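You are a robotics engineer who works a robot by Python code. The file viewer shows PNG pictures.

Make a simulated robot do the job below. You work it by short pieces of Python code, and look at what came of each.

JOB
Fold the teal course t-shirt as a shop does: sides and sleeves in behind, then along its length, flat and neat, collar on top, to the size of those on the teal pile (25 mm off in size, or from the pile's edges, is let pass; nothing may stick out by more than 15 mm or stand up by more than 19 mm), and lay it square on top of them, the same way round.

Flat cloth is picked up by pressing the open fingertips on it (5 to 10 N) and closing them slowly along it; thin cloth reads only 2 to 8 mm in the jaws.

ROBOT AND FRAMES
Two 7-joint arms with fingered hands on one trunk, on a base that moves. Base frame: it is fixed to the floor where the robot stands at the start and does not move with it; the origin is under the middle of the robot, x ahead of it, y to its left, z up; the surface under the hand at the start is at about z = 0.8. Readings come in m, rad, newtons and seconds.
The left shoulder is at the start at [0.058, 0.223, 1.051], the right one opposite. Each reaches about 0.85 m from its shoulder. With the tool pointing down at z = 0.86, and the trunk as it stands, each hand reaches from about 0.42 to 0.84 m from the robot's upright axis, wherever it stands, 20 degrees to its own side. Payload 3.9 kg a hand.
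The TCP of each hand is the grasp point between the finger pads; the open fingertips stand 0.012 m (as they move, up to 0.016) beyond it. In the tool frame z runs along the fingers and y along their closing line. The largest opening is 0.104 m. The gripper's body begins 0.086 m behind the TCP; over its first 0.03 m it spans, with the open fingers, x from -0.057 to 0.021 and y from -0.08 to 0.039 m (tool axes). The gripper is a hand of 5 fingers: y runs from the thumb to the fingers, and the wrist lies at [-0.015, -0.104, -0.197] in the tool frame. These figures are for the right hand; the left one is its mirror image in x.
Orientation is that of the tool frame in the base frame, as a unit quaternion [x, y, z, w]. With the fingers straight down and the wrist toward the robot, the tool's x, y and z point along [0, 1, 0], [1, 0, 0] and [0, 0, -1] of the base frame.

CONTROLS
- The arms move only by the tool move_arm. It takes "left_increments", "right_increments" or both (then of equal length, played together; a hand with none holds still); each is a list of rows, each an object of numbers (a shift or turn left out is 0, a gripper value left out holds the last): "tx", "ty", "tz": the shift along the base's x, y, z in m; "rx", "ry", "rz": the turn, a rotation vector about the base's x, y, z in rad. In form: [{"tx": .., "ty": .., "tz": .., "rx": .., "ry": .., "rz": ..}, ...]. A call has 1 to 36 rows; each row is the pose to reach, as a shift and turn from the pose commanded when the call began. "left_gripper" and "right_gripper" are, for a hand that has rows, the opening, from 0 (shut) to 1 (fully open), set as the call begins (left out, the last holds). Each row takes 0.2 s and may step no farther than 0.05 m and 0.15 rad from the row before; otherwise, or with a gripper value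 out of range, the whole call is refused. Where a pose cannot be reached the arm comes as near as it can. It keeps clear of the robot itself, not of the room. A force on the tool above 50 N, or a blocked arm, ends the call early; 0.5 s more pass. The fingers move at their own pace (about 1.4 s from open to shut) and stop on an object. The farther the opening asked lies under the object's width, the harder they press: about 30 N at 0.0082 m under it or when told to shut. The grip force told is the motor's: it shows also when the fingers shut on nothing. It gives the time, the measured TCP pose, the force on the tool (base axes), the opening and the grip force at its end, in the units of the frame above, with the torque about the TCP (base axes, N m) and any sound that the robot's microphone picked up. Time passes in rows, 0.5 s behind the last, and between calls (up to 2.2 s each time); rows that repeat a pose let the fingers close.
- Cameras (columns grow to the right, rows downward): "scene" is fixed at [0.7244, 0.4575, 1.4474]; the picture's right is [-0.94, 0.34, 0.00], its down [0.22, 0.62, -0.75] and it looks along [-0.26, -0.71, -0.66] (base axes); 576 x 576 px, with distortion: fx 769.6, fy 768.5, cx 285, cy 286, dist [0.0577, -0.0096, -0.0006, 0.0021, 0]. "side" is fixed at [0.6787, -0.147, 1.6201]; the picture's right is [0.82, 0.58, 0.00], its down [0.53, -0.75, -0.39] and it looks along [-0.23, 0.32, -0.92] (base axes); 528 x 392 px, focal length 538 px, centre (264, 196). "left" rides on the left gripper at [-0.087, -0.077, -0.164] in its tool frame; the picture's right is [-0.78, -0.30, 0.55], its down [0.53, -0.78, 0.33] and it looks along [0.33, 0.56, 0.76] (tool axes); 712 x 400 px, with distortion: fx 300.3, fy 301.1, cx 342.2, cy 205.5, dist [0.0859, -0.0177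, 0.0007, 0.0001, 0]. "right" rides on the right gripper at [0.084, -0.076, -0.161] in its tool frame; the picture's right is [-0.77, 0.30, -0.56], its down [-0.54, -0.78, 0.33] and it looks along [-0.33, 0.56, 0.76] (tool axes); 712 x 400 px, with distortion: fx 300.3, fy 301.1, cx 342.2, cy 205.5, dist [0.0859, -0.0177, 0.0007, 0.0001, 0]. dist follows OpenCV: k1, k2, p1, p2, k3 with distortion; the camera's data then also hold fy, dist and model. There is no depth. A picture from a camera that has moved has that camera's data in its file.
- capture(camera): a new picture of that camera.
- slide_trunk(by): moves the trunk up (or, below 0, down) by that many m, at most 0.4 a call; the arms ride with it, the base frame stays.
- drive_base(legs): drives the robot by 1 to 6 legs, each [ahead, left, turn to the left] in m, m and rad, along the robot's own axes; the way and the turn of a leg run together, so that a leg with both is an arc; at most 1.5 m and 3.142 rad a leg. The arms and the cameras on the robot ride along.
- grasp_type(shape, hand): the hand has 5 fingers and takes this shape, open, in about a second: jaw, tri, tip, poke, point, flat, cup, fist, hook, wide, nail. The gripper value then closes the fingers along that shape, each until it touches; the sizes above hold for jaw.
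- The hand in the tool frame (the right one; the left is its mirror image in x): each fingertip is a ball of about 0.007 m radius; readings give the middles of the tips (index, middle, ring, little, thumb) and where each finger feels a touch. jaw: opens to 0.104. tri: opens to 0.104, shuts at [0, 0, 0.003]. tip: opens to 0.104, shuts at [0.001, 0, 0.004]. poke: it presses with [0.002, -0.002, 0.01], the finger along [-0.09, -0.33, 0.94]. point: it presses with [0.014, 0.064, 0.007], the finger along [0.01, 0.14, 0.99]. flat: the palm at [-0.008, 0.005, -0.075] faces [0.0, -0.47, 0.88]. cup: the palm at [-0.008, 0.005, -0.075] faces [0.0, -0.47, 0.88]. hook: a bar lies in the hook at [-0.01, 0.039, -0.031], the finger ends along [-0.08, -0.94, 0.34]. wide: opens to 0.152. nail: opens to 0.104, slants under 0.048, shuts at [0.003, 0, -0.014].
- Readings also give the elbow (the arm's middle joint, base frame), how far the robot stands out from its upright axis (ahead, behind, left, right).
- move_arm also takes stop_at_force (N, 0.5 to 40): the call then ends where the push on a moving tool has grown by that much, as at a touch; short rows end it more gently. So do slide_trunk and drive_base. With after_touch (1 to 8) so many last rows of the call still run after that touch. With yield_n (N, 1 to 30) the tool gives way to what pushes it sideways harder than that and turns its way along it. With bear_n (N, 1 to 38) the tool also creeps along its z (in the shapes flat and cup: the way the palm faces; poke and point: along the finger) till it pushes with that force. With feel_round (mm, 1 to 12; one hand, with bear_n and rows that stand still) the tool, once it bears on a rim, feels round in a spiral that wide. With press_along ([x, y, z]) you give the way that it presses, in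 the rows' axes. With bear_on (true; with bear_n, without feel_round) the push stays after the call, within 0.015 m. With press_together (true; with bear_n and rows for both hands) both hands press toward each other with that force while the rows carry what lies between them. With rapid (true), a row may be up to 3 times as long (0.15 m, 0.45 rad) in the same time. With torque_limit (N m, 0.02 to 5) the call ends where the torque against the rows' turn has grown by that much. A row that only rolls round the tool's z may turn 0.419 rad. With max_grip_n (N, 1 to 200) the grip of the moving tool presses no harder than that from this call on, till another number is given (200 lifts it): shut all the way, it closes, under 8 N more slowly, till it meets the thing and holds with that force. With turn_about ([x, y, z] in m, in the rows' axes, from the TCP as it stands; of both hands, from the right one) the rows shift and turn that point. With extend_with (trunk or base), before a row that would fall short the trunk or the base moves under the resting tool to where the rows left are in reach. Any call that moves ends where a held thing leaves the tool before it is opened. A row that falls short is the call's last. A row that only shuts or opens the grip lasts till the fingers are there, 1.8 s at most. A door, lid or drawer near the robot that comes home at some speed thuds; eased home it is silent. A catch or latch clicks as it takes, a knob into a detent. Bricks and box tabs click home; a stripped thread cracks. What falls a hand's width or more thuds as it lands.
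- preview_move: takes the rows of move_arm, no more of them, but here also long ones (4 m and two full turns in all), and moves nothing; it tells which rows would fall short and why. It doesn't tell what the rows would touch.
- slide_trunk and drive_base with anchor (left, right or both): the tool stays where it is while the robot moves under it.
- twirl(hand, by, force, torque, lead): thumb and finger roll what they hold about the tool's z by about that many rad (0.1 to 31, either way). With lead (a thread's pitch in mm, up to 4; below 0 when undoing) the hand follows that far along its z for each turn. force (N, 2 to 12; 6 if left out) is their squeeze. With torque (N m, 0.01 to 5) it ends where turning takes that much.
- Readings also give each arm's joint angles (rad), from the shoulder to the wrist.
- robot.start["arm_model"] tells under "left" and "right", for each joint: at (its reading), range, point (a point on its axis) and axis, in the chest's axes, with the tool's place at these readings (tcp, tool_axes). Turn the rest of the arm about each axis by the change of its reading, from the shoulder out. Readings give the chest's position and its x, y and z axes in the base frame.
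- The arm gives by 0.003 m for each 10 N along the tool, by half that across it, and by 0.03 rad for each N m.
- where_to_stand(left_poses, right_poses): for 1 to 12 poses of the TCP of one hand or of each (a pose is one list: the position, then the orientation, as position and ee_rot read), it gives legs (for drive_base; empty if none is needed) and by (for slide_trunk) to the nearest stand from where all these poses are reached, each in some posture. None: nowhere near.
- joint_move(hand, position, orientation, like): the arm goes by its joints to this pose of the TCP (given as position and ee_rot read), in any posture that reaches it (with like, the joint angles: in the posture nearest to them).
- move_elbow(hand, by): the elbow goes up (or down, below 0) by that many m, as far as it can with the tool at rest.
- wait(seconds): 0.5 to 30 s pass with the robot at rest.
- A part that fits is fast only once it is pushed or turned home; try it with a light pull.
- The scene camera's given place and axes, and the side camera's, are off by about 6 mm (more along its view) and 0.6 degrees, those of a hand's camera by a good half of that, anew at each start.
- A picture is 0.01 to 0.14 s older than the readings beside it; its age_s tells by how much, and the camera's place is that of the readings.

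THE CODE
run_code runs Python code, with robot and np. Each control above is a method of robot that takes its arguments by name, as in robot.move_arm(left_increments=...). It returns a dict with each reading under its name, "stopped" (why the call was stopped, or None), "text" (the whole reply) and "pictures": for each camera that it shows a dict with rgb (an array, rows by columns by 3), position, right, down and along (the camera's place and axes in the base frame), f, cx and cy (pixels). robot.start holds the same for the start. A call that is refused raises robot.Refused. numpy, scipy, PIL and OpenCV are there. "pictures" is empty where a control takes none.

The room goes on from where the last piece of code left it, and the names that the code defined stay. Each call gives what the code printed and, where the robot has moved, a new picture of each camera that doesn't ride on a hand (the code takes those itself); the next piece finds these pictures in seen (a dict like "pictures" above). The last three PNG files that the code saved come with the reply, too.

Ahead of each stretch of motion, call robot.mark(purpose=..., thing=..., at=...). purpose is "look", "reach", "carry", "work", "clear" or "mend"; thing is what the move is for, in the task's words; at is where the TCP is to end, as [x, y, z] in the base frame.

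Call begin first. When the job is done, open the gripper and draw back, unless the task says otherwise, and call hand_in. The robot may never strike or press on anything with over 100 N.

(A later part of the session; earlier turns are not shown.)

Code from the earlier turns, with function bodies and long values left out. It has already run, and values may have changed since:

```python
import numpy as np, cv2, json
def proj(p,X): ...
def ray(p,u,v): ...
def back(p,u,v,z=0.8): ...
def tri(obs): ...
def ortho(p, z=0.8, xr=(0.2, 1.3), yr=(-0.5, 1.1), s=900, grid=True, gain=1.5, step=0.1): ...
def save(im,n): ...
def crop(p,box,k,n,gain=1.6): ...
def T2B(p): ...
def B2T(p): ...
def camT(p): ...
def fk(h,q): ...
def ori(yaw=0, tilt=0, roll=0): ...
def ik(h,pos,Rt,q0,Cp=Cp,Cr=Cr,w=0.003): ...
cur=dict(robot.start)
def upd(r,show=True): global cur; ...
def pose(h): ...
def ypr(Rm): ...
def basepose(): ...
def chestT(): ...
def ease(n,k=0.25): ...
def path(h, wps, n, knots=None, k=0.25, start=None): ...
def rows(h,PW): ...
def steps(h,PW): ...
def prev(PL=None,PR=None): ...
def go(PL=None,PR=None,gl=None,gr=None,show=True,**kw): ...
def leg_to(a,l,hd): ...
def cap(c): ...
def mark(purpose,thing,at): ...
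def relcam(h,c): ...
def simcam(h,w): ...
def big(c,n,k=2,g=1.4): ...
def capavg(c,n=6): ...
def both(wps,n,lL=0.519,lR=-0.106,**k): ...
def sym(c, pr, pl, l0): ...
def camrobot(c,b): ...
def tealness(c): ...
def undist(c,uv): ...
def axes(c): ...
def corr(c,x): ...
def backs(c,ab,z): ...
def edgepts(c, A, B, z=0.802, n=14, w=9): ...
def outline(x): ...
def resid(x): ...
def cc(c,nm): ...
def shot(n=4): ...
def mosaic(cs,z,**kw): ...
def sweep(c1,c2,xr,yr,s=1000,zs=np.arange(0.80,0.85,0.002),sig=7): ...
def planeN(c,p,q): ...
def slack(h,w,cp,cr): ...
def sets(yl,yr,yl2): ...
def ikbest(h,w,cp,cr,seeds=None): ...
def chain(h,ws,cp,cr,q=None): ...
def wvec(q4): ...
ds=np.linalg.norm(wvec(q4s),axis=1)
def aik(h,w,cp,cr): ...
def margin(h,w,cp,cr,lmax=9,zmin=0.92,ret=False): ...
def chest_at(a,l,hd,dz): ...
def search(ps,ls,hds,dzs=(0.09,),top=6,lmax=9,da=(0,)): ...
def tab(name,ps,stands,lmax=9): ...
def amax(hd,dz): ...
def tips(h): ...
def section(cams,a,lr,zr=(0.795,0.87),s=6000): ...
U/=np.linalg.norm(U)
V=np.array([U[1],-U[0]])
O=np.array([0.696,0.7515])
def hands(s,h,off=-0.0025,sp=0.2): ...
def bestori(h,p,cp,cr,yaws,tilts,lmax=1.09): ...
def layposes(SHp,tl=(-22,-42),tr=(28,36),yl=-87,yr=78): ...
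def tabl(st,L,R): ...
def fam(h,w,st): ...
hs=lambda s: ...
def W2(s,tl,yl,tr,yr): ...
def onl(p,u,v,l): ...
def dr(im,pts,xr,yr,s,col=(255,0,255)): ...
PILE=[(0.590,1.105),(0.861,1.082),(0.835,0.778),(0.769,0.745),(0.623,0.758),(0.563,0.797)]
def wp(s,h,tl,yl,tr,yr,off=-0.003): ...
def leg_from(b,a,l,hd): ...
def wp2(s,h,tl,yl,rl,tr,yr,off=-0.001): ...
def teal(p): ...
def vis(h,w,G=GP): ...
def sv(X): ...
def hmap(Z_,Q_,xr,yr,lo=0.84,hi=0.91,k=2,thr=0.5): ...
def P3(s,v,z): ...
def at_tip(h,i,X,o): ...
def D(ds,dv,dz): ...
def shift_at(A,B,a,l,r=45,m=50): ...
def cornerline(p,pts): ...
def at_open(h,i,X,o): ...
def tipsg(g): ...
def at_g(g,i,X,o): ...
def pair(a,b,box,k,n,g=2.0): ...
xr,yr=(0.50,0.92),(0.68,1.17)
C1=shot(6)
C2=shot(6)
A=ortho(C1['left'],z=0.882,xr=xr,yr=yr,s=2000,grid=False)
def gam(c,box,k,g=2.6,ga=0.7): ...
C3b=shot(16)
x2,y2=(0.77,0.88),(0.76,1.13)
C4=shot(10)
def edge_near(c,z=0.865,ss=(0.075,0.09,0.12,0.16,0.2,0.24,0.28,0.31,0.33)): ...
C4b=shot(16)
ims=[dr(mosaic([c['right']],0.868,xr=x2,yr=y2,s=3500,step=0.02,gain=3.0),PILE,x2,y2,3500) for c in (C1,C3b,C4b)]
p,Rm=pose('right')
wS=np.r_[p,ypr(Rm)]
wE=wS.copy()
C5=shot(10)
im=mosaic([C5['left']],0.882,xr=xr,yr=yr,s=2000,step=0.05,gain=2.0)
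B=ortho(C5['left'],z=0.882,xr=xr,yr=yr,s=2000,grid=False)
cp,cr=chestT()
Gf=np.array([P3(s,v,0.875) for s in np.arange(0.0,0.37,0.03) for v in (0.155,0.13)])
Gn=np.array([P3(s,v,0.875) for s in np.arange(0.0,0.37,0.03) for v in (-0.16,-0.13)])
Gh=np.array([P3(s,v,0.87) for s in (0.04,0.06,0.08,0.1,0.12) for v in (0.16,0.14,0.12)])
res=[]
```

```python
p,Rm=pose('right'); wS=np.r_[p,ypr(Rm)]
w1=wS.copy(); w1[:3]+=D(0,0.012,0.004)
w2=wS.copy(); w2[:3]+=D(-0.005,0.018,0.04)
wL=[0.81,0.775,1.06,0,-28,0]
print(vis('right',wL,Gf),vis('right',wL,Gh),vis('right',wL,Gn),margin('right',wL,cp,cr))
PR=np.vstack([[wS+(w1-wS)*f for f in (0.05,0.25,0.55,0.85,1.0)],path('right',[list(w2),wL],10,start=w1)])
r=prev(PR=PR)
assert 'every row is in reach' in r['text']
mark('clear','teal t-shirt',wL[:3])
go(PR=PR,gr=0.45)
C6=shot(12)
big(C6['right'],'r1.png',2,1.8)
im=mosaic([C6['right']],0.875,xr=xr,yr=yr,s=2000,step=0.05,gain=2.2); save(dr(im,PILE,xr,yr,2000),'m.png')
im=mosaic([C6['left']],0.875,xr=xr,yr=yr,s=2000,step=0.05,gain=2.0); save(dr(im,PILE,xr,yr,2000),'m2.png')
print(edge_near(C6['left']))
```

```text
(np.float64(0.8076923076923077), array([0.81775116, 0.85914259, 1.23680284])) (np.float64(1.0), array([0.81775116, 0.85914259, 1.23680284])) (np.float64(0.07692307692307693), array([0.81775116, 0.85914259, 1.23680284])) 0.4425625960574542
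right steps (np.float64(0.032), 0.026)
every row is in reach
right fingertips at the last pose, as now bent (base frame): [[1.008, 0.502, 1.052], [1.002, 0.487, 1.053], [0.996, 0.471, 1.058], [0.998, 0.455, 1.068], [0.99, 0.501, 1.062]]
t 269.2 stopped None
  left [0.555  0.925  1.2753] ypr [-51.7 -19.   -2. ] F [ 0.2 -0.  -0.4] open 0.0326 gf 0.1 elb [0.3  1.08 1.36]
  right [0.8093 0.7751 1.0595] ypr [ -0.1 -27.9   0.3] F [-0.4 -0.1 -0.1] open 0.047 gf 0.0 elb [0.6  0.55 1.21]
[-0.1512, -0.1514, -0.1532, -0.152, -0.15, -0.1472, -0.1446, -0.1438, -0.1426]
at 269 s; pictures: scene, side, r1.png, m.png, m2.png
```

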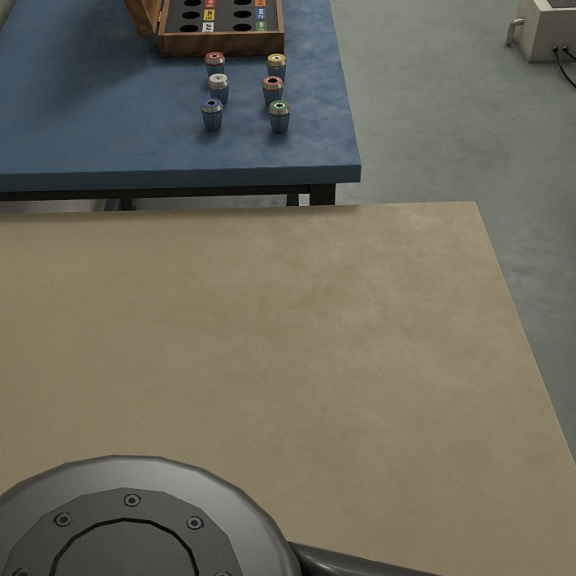

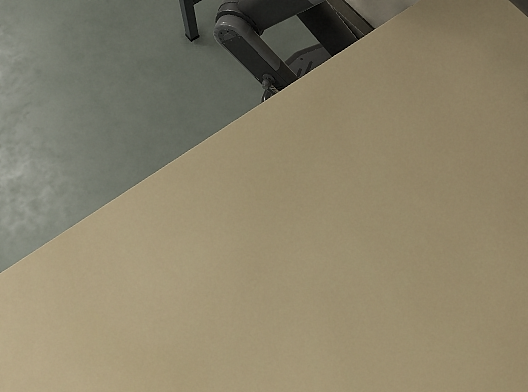

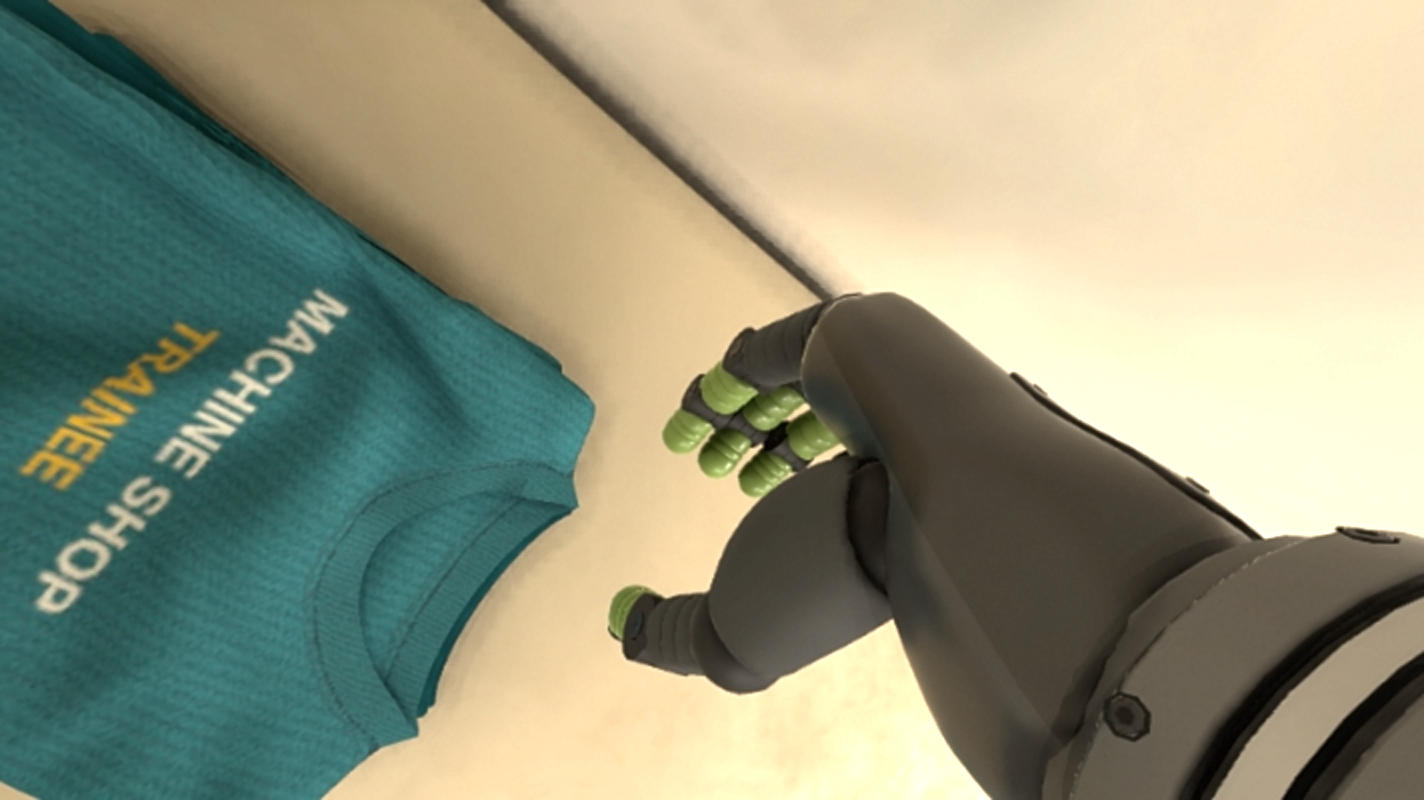

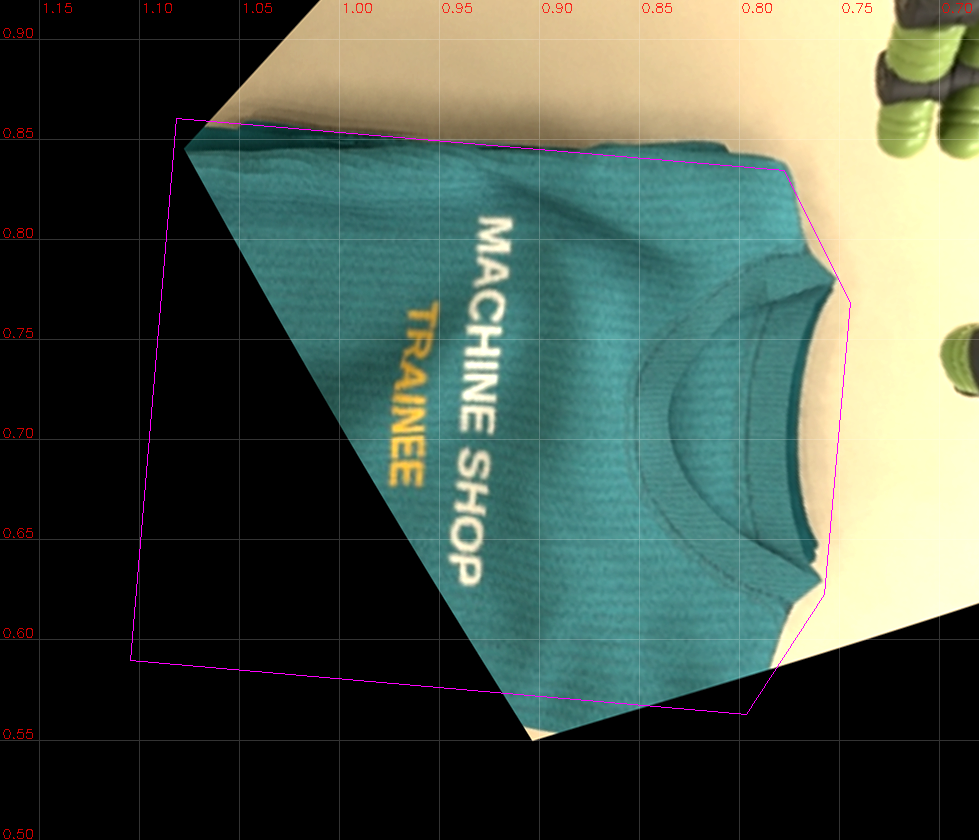

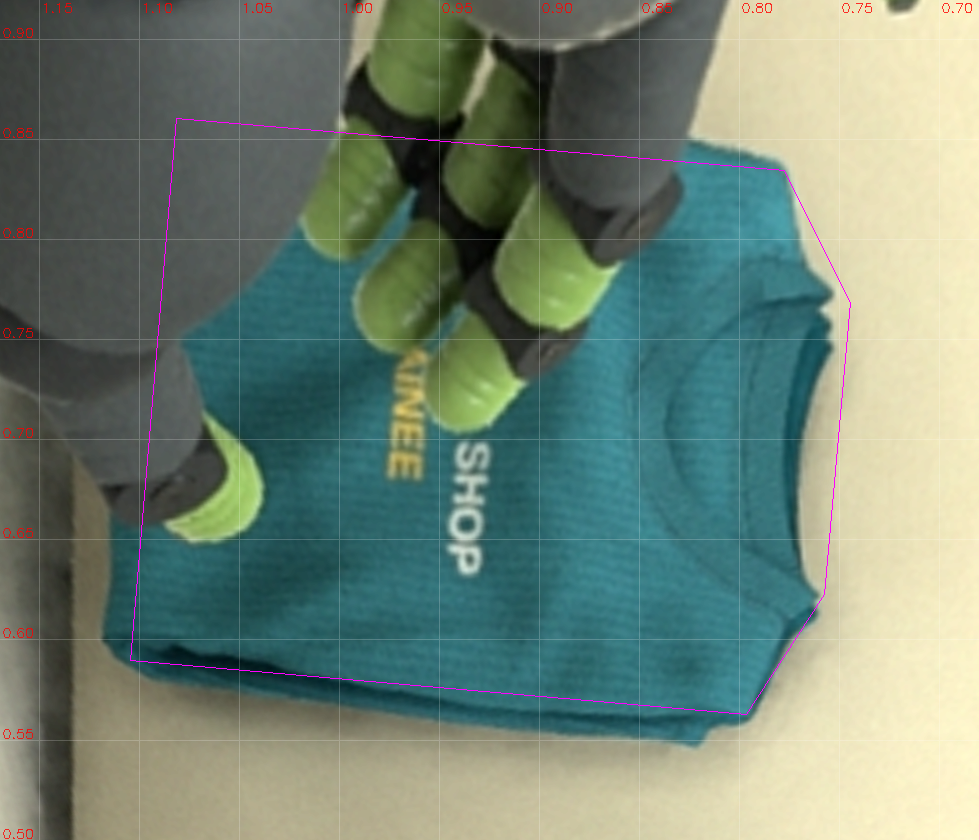

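```python
print(sv(C6['left']['position']),sv(C6['right']['position']))
save(gam(C6['right'],(150,90,320,280),7,2.4,0.8),'c.png')
C6b=shot(20)
save(gam(C6b['left'],(385,145,455,360),7,2.0),'l.png')
x3,y3=(0.54,0.87),(0.74,1.13)
Z_,Q_=sweep(C6b['left'],C6b['right'],x3,y3,zs=np.arange(0.85,0.915,0.001))
save(hmap(Z_,Q_,x3,y3,k=3,thr=0.45),'h.png')
```

```text
(0.121, -0.224, 1.458) (0.116, 0.109, 1.242)
at 269 s; pictures: c.png, l.png, h.png
```

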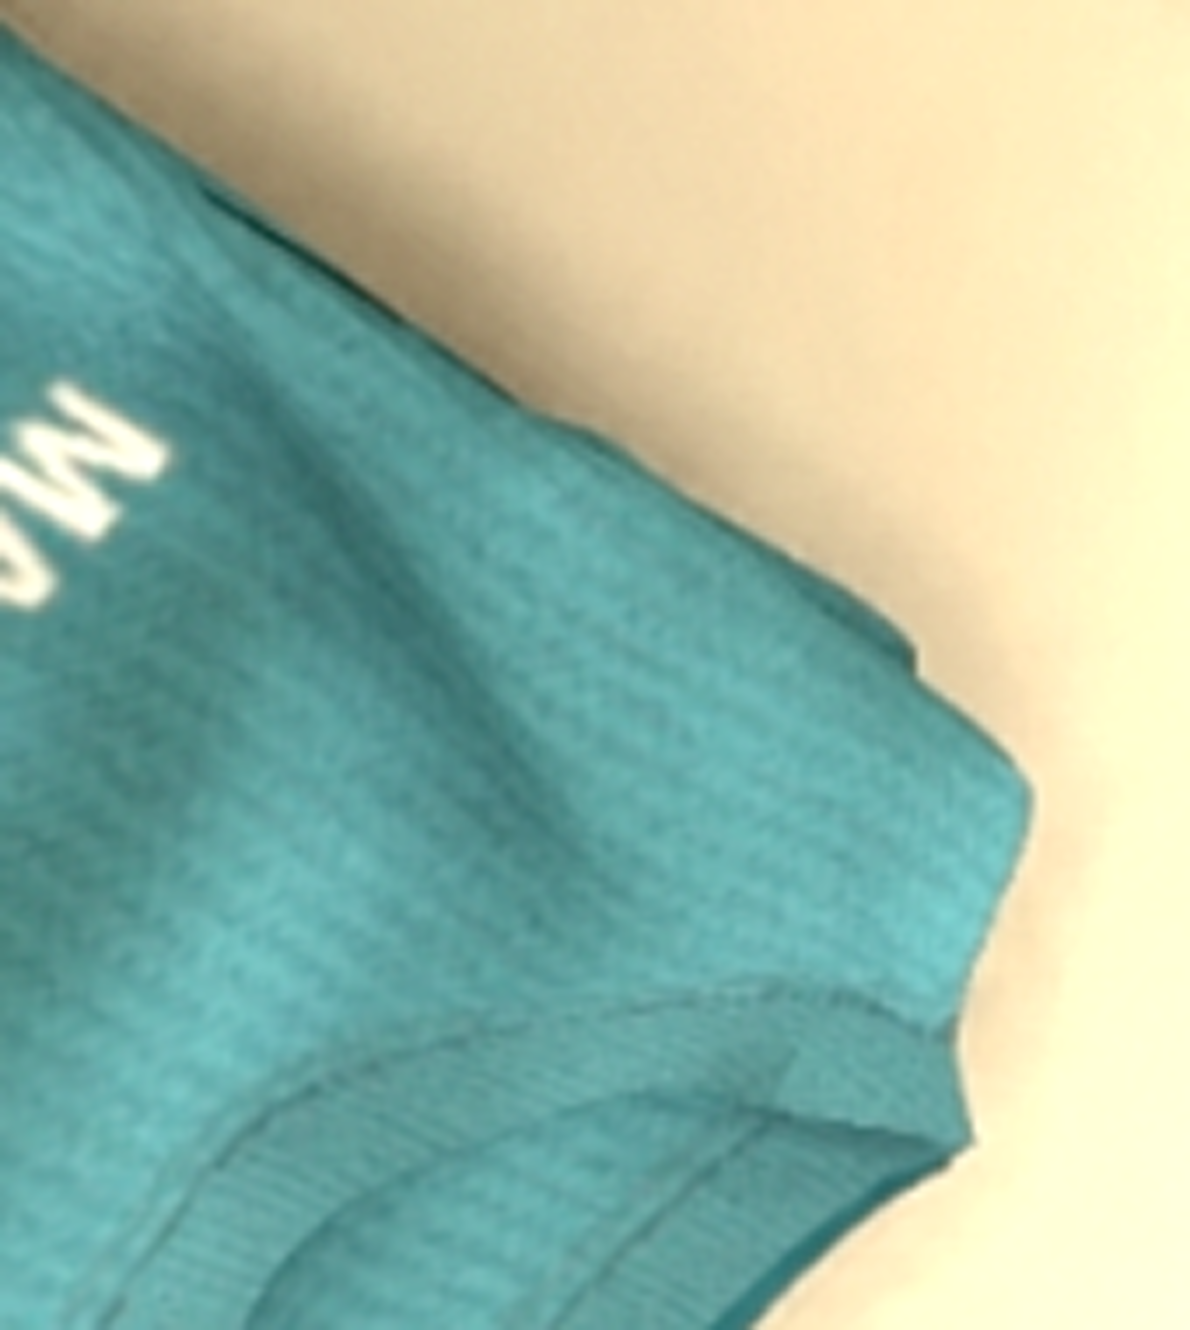

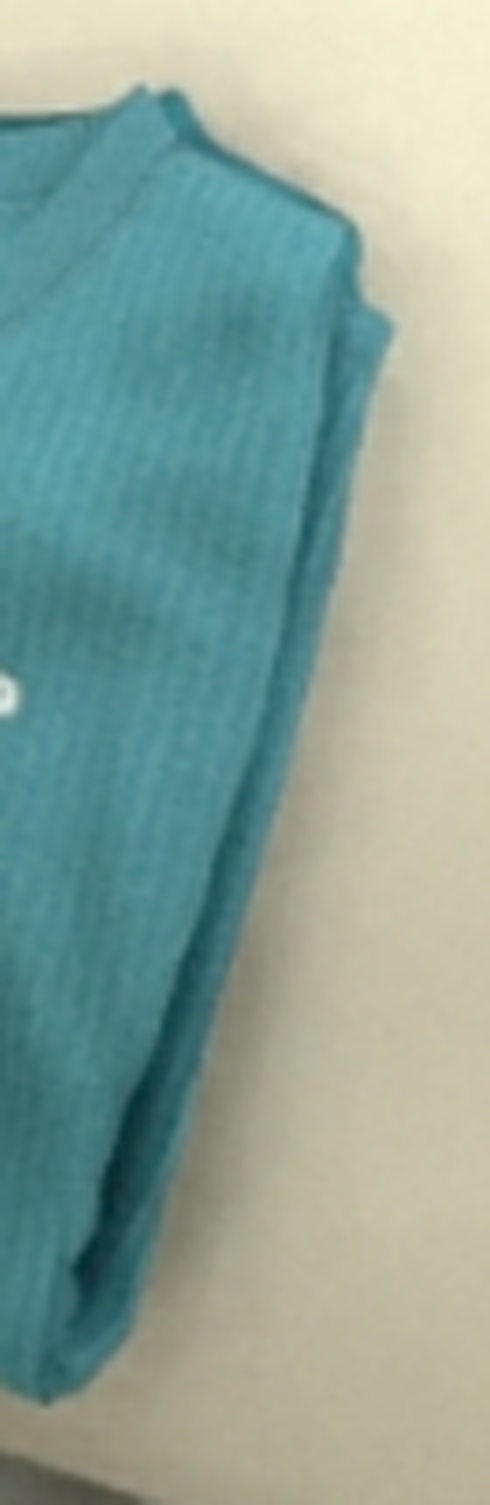

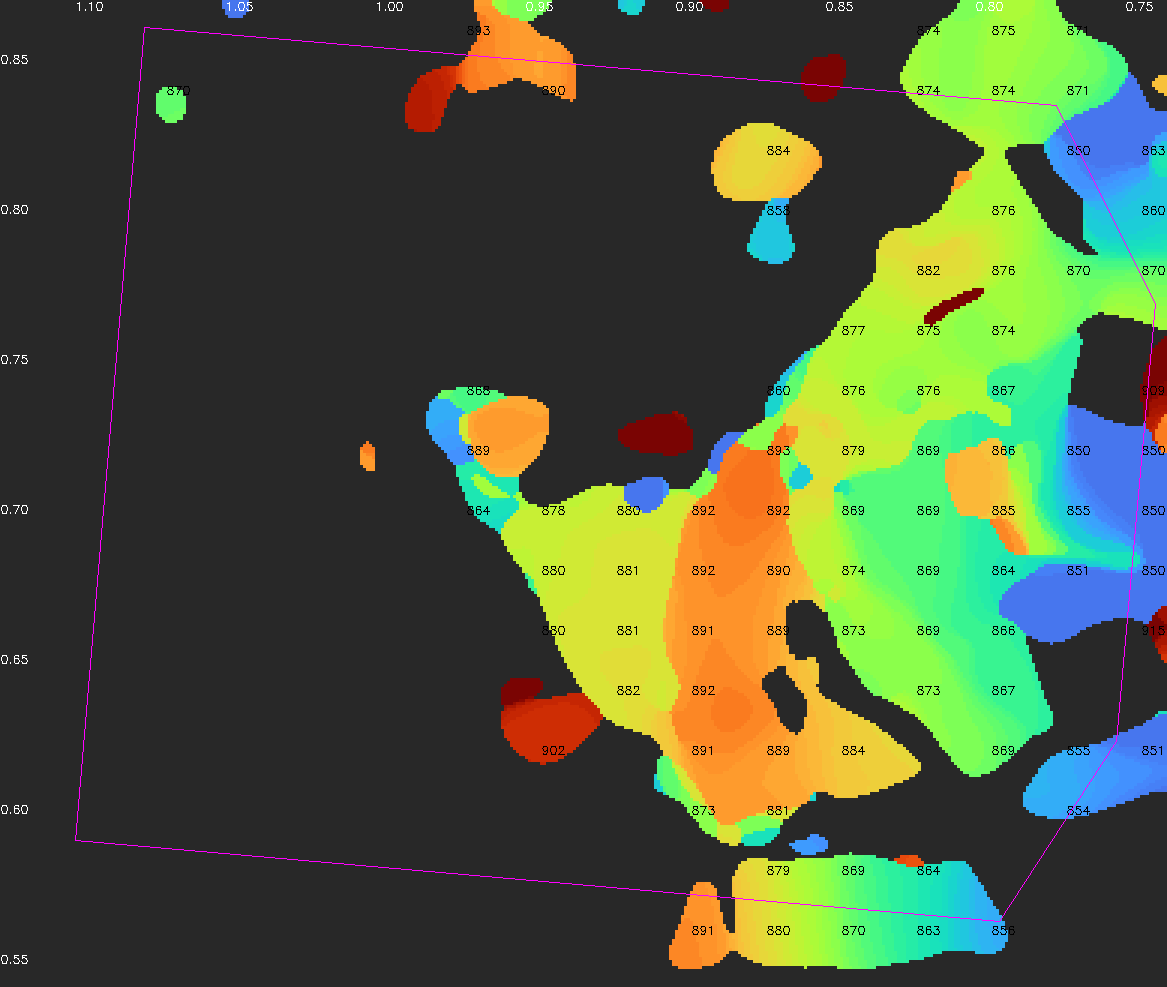

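```python
cp,cr=chestT(); print(cp,ds[0],ds[-1])
print('pile corner',[sv(back(C6b['left'],436.4,180.7,z)) for z in (0.81,0.83,0.85)],'hem',[sv(back(C6b['left'],441.4,191.4,z)) for z in (0.855,0.865)])
top=[(434.5,178),(432,190),(429,210),(426,230),(420,255),(413,275),(406,295),(400,312),(395,330)]
print('top',[sv(back(C6b['left'],u,v,0.878))[:2] for u,v in top])
tipF=np.array([-0.005,0.106,-0.019])
for da,dz in ((0,0),(0,0.09),(0,-0.1),(-0.1,0),(-0.15,0),(-0.2,0)):
    c2=cp+[da,0,dz]
    print('flat',da,dz,[(yaw,tilt,[round(float(margin('right',list(P3(s,-0.165,0.862)-ori(yaw,tilt,0)@tipF)+[yaw,tilt,0],c2,cr)),2) for s in (0.1,0.2)]) for yaw in (-5,15) for tilt in (-25,-15,-5)])
for dz in (0,0.09,-0.1):
    c2=cp+[0,0,dz]
    print('jaw',dz,[(yaw,tilt,[round(float(margin('right',at_g(0.45,1,P3(s,-0.165,0.86),(yaw,tilt,0)),c2,cr)),2) for s in (0.1,0.2)]) for yaw in (-5,15) for tilt in (10,22,35)])
    print('thumb',dz,[(yaw,tilt,[round(float(margin('right',at_g(0.6,4,P3(s,-0.165,0.86),(yaw,tilt,0)),c2,cr)),2) for s in (0.1,0.2)]) for yaw in (-5,30,60) for tilt in (30,40)])
```

```text
[0.1322458  0.78486191 1.1689    ] 0.6310493775744875 0.23364703454847804
pile corner [(0.03, -0.134, 0.81), (0.033, -0.137, 0.83), (0.036, -0.139, 0.85)] hem [(0.055, -0.153, 0.855), (0.056, -0.155, 0.865)]
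top [(0.035, -0.139), (0.058, -0.139), (0.096, -0.142), (0.133, -0.145), (0.181, -0.144), (0.22, -0.139), (0.26, -0.135), (0.293, -0.13), (0.328, -0.128)]
flat 0 0 [(-5, -25, [0.21, 0.56]), (-5, -15, [0.18, 0.5]), (-5, -5, [0.19, 0.38]), (15, -25, [0.11, 0.43]), (15, -15, [0.02, 0.35]), (15, -5, [-0.6, 0.31])]
flat 0 0.09 [(-5, -25, [0.31, 0.62]), (-5, -15, [0.31, 0.51]), (-5, -5, [0.27, 0.38]), (15, -25, [0.22, 0.52]), (15, -15, [0.17, 0.47]), (15, -5, [0.18, 0.44])]
flat 0 -0.1 [(-5, -25, [0.2, 0.55]), (-5, -15, [0.14, 0.5]), (-5, -5, [0.11, 0.43]), (15, -25, [0.1, 0.42]), (15, -15, [-0.6, 0.32]), (15, -5, [-0.58, 0.24])]
flat -0.1 0 [(-5, -25, [0.43, 0.64]), (-5, -15, [0.35, 0.57]), (-5, -5, [0.32, 0.52]), (15, -25, [0.35, 0.65]), (15, -15, [0.23, 0.53]), (15, -5, [0.16, 0.45])]
flat -0.15 0 [(-5, -25, [0.57, 0.64]), (-5, -15, [0.48, 0.59]), (-5, -5, [0.43, 0.54]), (15, -25, [0.5, 0.69]), (15, -15, [0.37, 0.65]), (15, -5, [0.28, 0.56])]
flat -0.2 0 [(-5, -25, [0.65, 0.62]), (-5, -15, [0.62, 0.63]), (-5, -5, [0.55, 0.58]), (15, -25, [0.66, 0.68]), (15, -15, [0.52, 0.7]), (15, -5, [0.42, 0.69])]
jaw 0 [(-5, 10, [0.22, 0.37]), (-5, 22, [0.04, 0.22]), (-5, 35, [-0.04, 0.09]), (15, 10, [0.09, 0.39]), (15, 22, [0.09, 0.25]), (15, 35, [0.03, 0.09])]
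thumb 0 [(-5, 30, [0.07, 0.2]), (-5, 40, [-0.06, 0.1]), (30, 30, [0.11, 0.37]), (30, 40, [0.12, 0.36]), (60, 30, [0.15, 0.35]), (60, 40, [0.17, 0.35])]
jaw 0.09 [(-5, 10, [0.22, 0.35]), (-5, 22, [0.15, 0.2]), (-5, 35, [0.18, 0.14]), (15, 10, [0.29, 0.38]), (15, 22, [0.31, 0.28]), (15, 35, [0.3, 0.27])]
thumb 0.09 [(-5, 30, [0.18, 0.19]), (-5, 40, [0.17, 0.18]), (30, 30, [0.34, 0.57]), (30, 40, [0.38, 0.54]), (60, 30, [0.37, 0.56]), (60, 40, [0.42, 0.58])]
jaw -0.1 [(-5, 10, [0.15, 0.42]), (-5, 22, [0.11, 0.28]), (-5, 35, [-0.05, 0.12]), (15, 10, [-0.6, 0.31]), (15, 22, [-0.59, 0.28]), (15, 35, [-0.6, 0.2])]
thumb -0.1 [(-5, 30, [0.15, 0.27]), (-5, 40, [0.03, 0.2]), (30, 30, [-0.59, 0.24]), (30, 40, [-0.58, 0.2]), (60, 30, [-0.6, 0.22]), (60, 40, [-0.6, 0.17])]
at 269 s; pictures: none, as the robot has not moved
```

```python
mark('mend','teal t-shirt',P3(0.10,-0.28,0.90))
upd(robot.grasp_type(shape='flat',hand='right'))
TF=np.array(cur['right_fingertips']); print(TF)
cp,cr=chestT()
for yaw in (-15,-5,5):
    print(yaw,[(tilt,[round(float(margin('right',at_tip('right',1,P3(s,v,0.865),(yaw,tilt,0)),cp,cr)),2) for s,v in ((0.095,-0.175),(0.095,-0.12),(0.18,-0.175),(0.27,-0.175))]) for tilt in (-15,-5,5,12)])
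```

```text
t 270.1 stopped None
  left [0.555  0.925  1.2753] ypr [-51.7 -19.   -2. ] F [ 0.1 -0.2 -0.5] open 0.0326 gf 0.1 elb [0.3  1.08 1.36]
  right [0.8095 0.7754 1.0592] ypr [ -0.2 -28.    0.1] F [-0.1 -0.   0.5] open 0.096 gf 0.0 elb [0.6  0.55 1.21]
[[ 0.012   0.0946 -0.0226]
 [-0.0091  0.104  -0.0164]
 [-0.0318  0.0931 -0.0188]
 [-0.0542  0.0705 -0.0313]
 [ 0.0444  0.0535 -0.0452]]
-15 [(-15, [0.25, 0.32, 0.36, 0.36]), (-5, [0.13, 0.27, 0.27, 0.25]), (5, [0.03, 0.16, 0.17, 0.16]), (12, [-0.05, 0.08, 0.13, 0.1])]
-5 [(-15, [0.16, 0.23, 0.46, 0.42]), (-5, [0.17, 0.21, 0.33, 0.31]), (5, [0.07, 0.21, 0.21, 0.23]), (12, [-0.01, 0.12, 0.15, 0.16])]
5 [(-15, [0.08, 0.15, 0.36, 0.48]), (-5, [0.07, 0.11, 0.35, 0.38]), (5, [0.1, 0.13, 0.27, 0.29]), (12, [0.01, 0.16, 0.17, 0.21])]
at 270 s; pictures: scene, side
```

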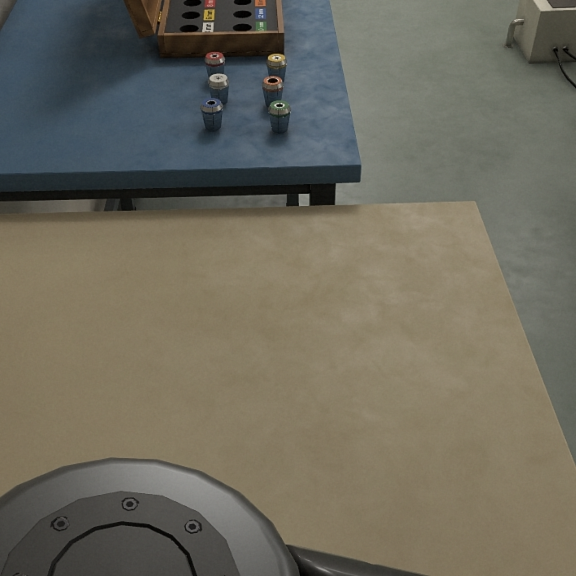

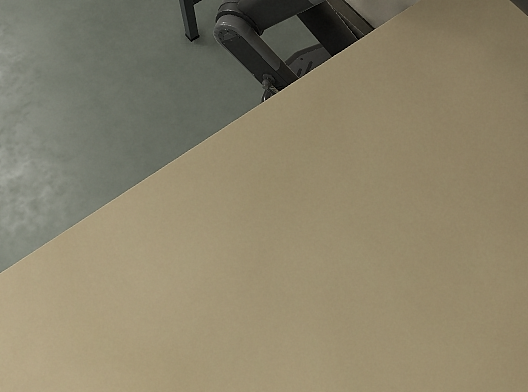

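```python
oT=(-8,-8,0)
def ft(s,v,z,o=None): return at_tip('right',1,P3(s,v,z),o or oT)
wps=[ft(0.07,0.0,0.975,(-4,-20,0)),ft(0.09,-0.15,0.915,(-7,-11,0)),ft(0.095,-0.176,0.885),ft(0.095,-0.174,0.863)]
PR=path('right',wps,20)
for w in PR[::2]:
    T=np.array(w[:3])+TF@ori(*w[3:6]).T
    print(np.round(w,3),round(float(margin('right',w,cp,cr)),2),sv(T[1]),simcam('right',w)['position'].round(2))
ST=path('right',[ft(0.095,-0.152,0.863),ft(0.095,-0.138,0.869),ft(0.095,-0.118,0.870)],8,start=np.array(wps[-1]))
r=prev(PR=np.vstack([PR,ST]))
```

```text
[  0.803   0.777   1.058  -0.276 -27.846   0.139] 0.47 (0.034, 0.205, 1.024) [0.81 0.86 1.23]
[  0.775   0.786   1.052  -0.778 -27.003   0.11 ] 0.51 (0.039, 0.176, 1.019) [0.78 0.87 1.23]
[  0.725   0.801   1.039  -1.654 -25.342   0.063] 0.54 (0.049, 0.126, 1.009) [0.73 0.89 1.22]
[ 6.7200e-01  8.1700e-01  1.0220e+00 -2.6320e+00 -2.3249e+01  2.3000e-02] 0.53 (0.058, 0.073, 0.996) [0.67 0.9  1.2 ]
[ 6.1900e-01  8.3200e-01  1.0030e+00 -3.6160e+00 -2.0941e+01  2.0000e-03] 0.52 (0.067, 0.02, 0.981) [0.61 0.92 1.18]
[  0.567   0.846   0.983  -4.594 -18.416   0.   ] 0.35 (0.075, -0.032, 0.965) [0.55 0.93 1.16]
[  0.514   0.859   0.959  -5.554 -15.514   0.   ] 0.22 (0.081, -0.086, 0.947) [0.49 0.95 1.13]
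[  0.466   0.871   0.931  -6.577 -12.291   0.   ] 0.15 (0.088, -0.134, 0.925) [0.44 0.96 1.1 ]
[ 0.43   0.883  0.897 -7.804 -8.587  0.   ] 0.16 (0.094, -0.171, 0.897) [0.39 0.97 1.07]
[ 0.426  0.885  0.868 -8.    -8.     0.   ] 0.19 (0.095, -0.175, 0.87) [0.39 0.98 1.04]
right steps (np.float64(0.03), 0.036)
every row is in reach
right fingertips at the last pose, as now bent (base frame): [[0.817, 0.664, 0.877], [0.814, 0.641, 0.87], [0.796, 0.626, 0.874], [0.769, 0.614, 0.889], [0.797, 0.711, 0.906]]
at 270 s; pictures: scene, side
```

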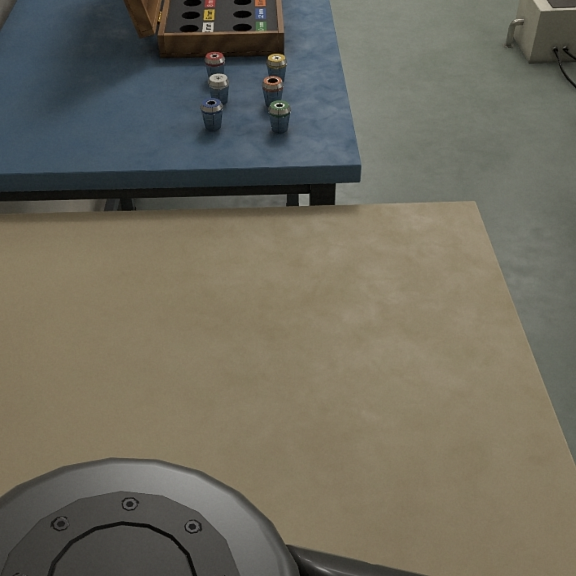

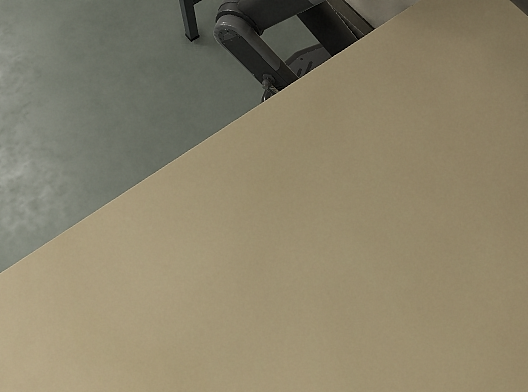

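```python
wps=[ft(0.065,0.05,0.95,(-4,-20,0)),ft(0.088,-0.14,0.912,(-7,-11,0)),ft(0.095,-0.176,0.885),ft(0.095,-0.174,0.863)]
PR=path('right',wps,19)
r=prev(PR=PR); assert 'every row is in reach' in r['text']
mark('mend','teal t-shirt',wps[-1][:3])
go(PR=PR)
print([sv(t) for t in tips('right')])
C7=shot(12)
big(C7['right'],'r1.png',2,2.0); big(C7['left'],'l1.png',2,1.6)
```

```text
right steps (np.float64(0.031), 0.036)
every row is in reach
right fingertips at the last pose, as now bent (base frame): [[0.765, 0.686, 0.87], [0.762, 0.663, 0.863], [0.744, 0.647, 0.867], [0.717, 0.636, 0.882], [0.745, 0.732, 0.899]]
t 274.6 stopped None
  left [0.5545 0.9251 1.2752] ypr [-51.7 -19.   -2. ] F [ 0.2 -0.3 -0.3] open 0.0326 gf 0.2 elb [0.3  1.07 1.36]
  right [0.4268 0.884  0.8613] ypr [-7.9 -8.3  0.1] F [-0.3  0.1  0.3] open 0.096 gf 0.0 elb [0.59 0.72 1.16]
[(0.116, -0.18, 0.872), (0.092, -0.172, 0.865), (0.071, -0.182, 0.871), (0.05, -0.202, 0.887), (0.146, -0.214, 0.9)]
at 275 s; pictures: scene, side, r1.png, l1.png
```

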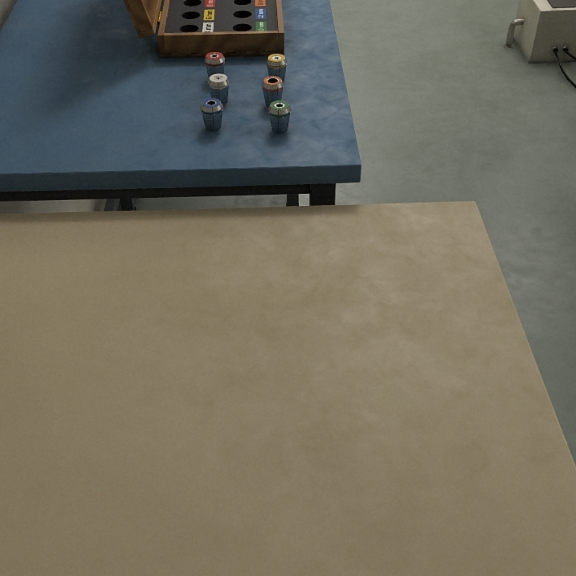

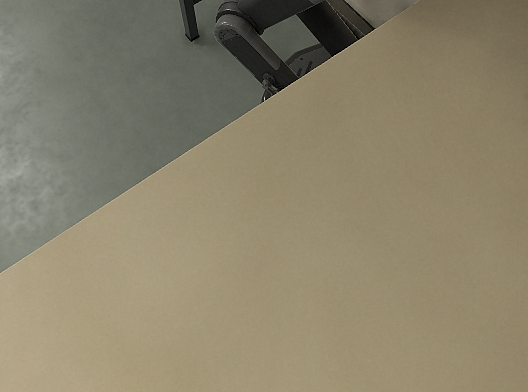

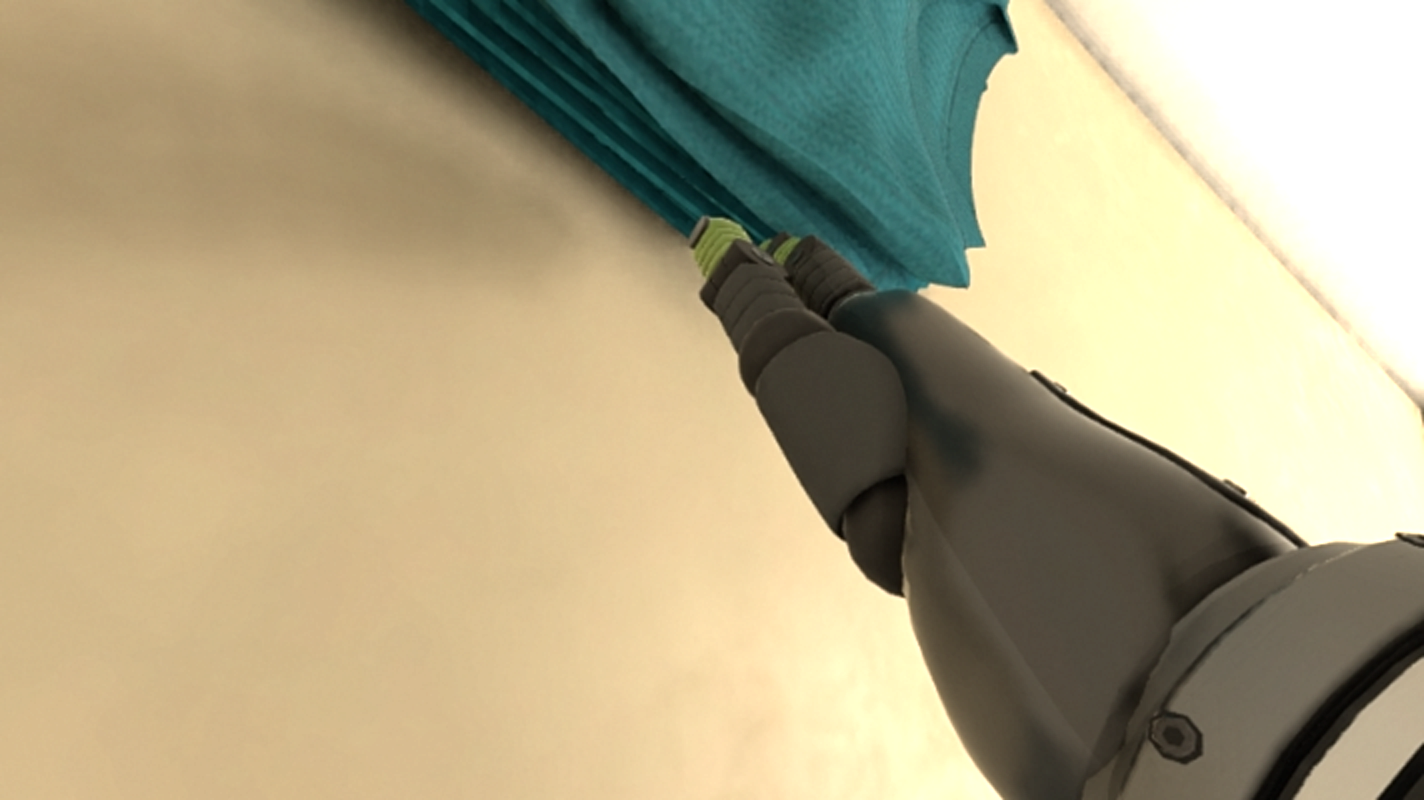

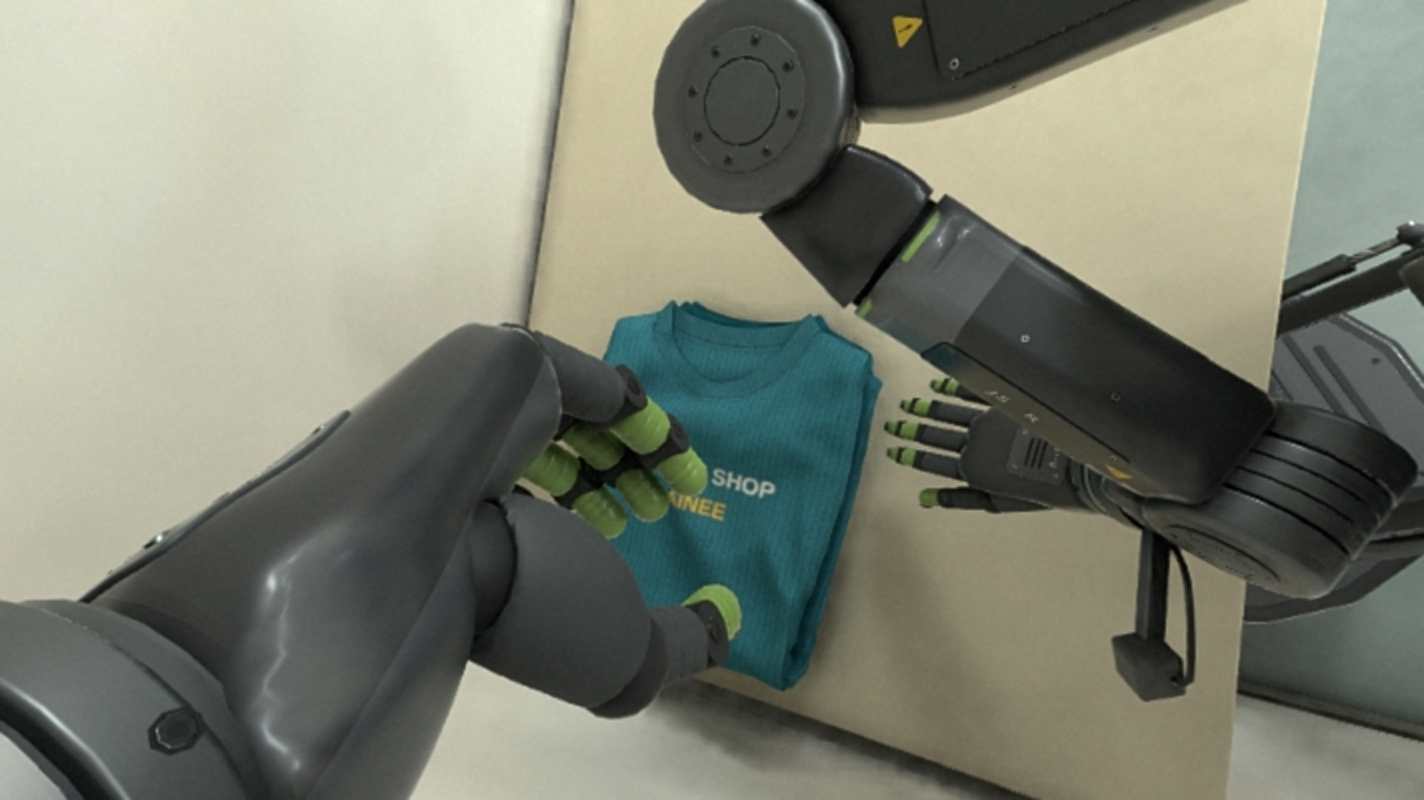

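```python
c=C7['right']; cl=C7['left']
# rectified side view: vertical plane v = const
def sideview(c,v,sr=(0.02,0.26),zr=(0.79,0.91),k=5000,g=3.0):
    ss=np.arange(sr[1],sr[0],-1/k); zs=np.arange(zr[1],zr[0],-1/k)
    X=np.zeros((len(zs),len(ss),3)); X[...,:2]=O+ss[None,:,None]*U+v*V; X[...,2]=zs[:,None]
    q=proj(c,X).astype(np.float32); im=cv2.remap(c['rgb'],q[...,0],q[...,1],cv2.INTER_CUBIC)
    im=(np.clip(im*g/255,0,1)**0.8*255).astype(np.uint8)
    for z in np.arange(0.80,0.91,0.01):
        r=int((zr[1]-z)*k); cv2.line(im,(0,r),(25,r),(255,0,0),1); cv2.putText(im,f'{z:.2f}',(28,r+4),0,0.45,(255,0,0),1)
        for x in range(100,im.shape[1],100): cv2.line(im,(x-3,r),(x+3,r),(255,255,255),1)
    for s in np.arange(0.04,sr[1],0.02): cv2.putText(im,f'{s:.2f}',(int((sr[1]-s)*k)-15,12),0,0.45,(255,0,0),1)
    return im
save(sideview(c,-0.15),'s.png')
im=gam(cl,(400,150,480,270),9,2.0)
for t in tips('right'):
    q=proj(cl,t); cv2.circle(im,(int((q[0]-400+.5)*9),int((q[1]-150+.5)*9)),4,(255,0,0),1)
save(im,'l.png')
crop(c,(190,0,520,170),4,'c.png',2.8)
```

```text
at 275 s; pictures: s.png, l.png, c.png
```

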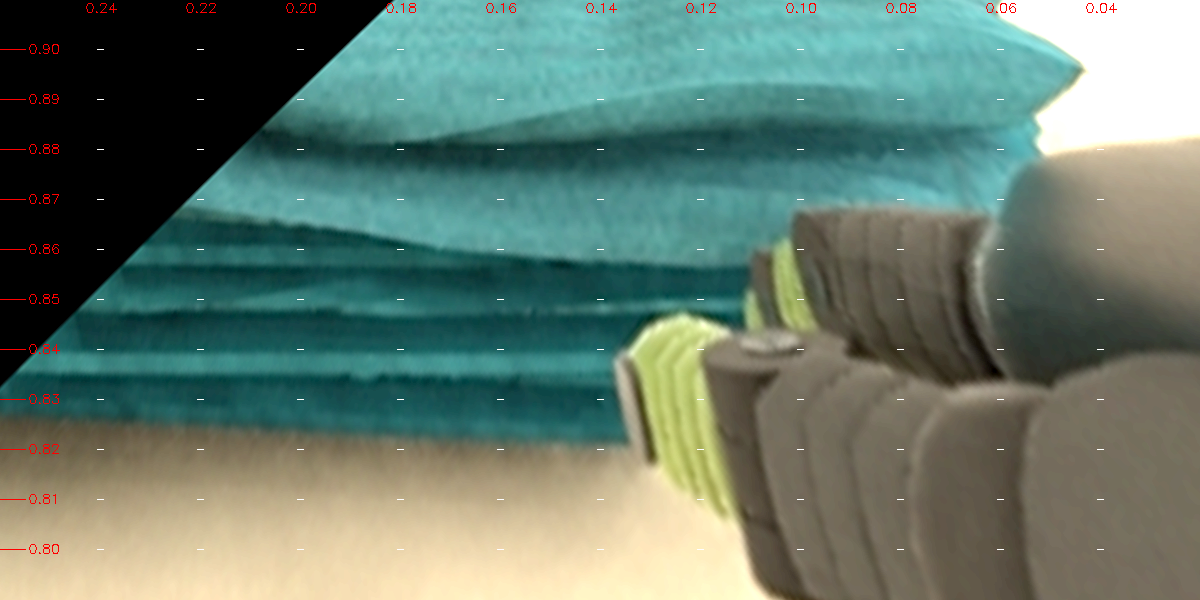

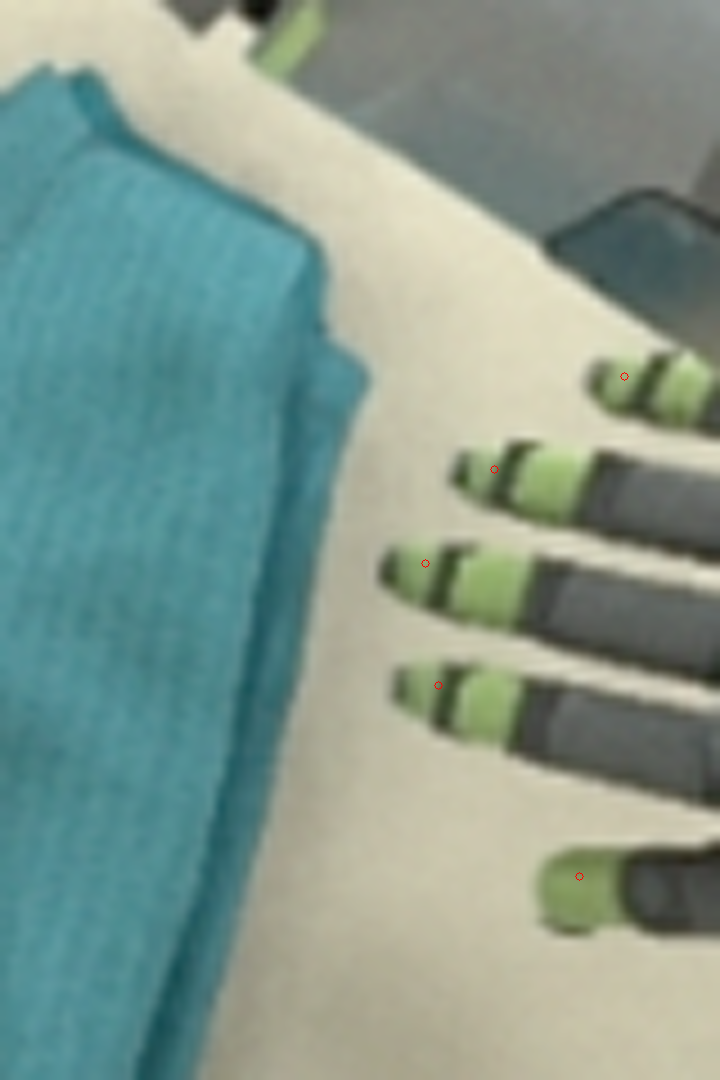

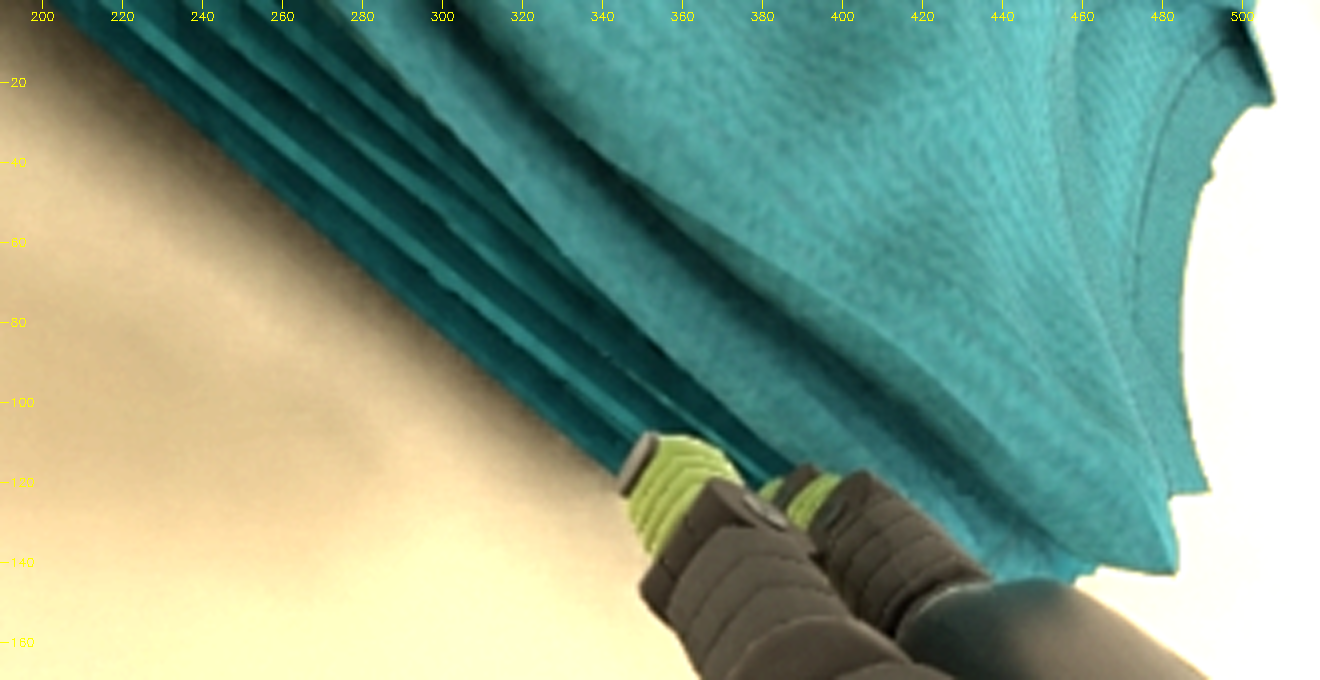

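```python
oT=(-8,-3,0)
wps=[ft(0.084,-0.161,0.861,(-8,-5,0)),ft(0.082,-0.148,0.8645),ft(0.082,-0.135,0.869),ft(0.082,-0.117,0.870)]
PR=path('right',wps,10)
r=prev(PR=PR); assert 'every row is in reach' in r['text']
mark('mend','teal t-shirt',wps[-1][:3])
go(PR=PR)
print([sv(t) for t in tips('right')])
C8=shot(12)
big(C8['right'],'r1.png',2,2.0)
save(np.hstack([gam(c['left'],(380,140,480,360),6,2.0) for c in (C7,C8)]),'l.png')
save(sideview(C8['right'],-0.145),'s.png')
```

```text
right steps (np.float64(0.009), 0.023)
every row is in reach
right fingertips at the last pose, as now bent (base frame): [[0.813, 0.655, 0.876], [0.812, 0.63, 0.87], [0.795, 0.614, 0.875], [0.767, 0.602, 0.889], [0.791, 0.696, 0.9]]
t 277.6 stopped None
  left [0.5547 0.925  1.2751] ypr [-51.7 -19.   -2. ] F [ 0.3 -0.3 -0.4] open 0.0326 gf 0.1 elb [0.3  1.07 1.36]
  right [0.4824 0.869  0.8556] ypr [-7.9 -2.6 -0.1] F [-0.8  0.2  0.8] open 0.096 gf 0.1 elb [0.6  0.69 1.17]
[(0.106, -0.125, 0.876), (0.083, -0.117, 0.87), (0.061, -0.126, 0.875), (0.04, -0.148, 0.889), (0.136, -0.161, 0.9)]
at 278 s; pictures: scene, side, r1.png, l.png, s.png
```

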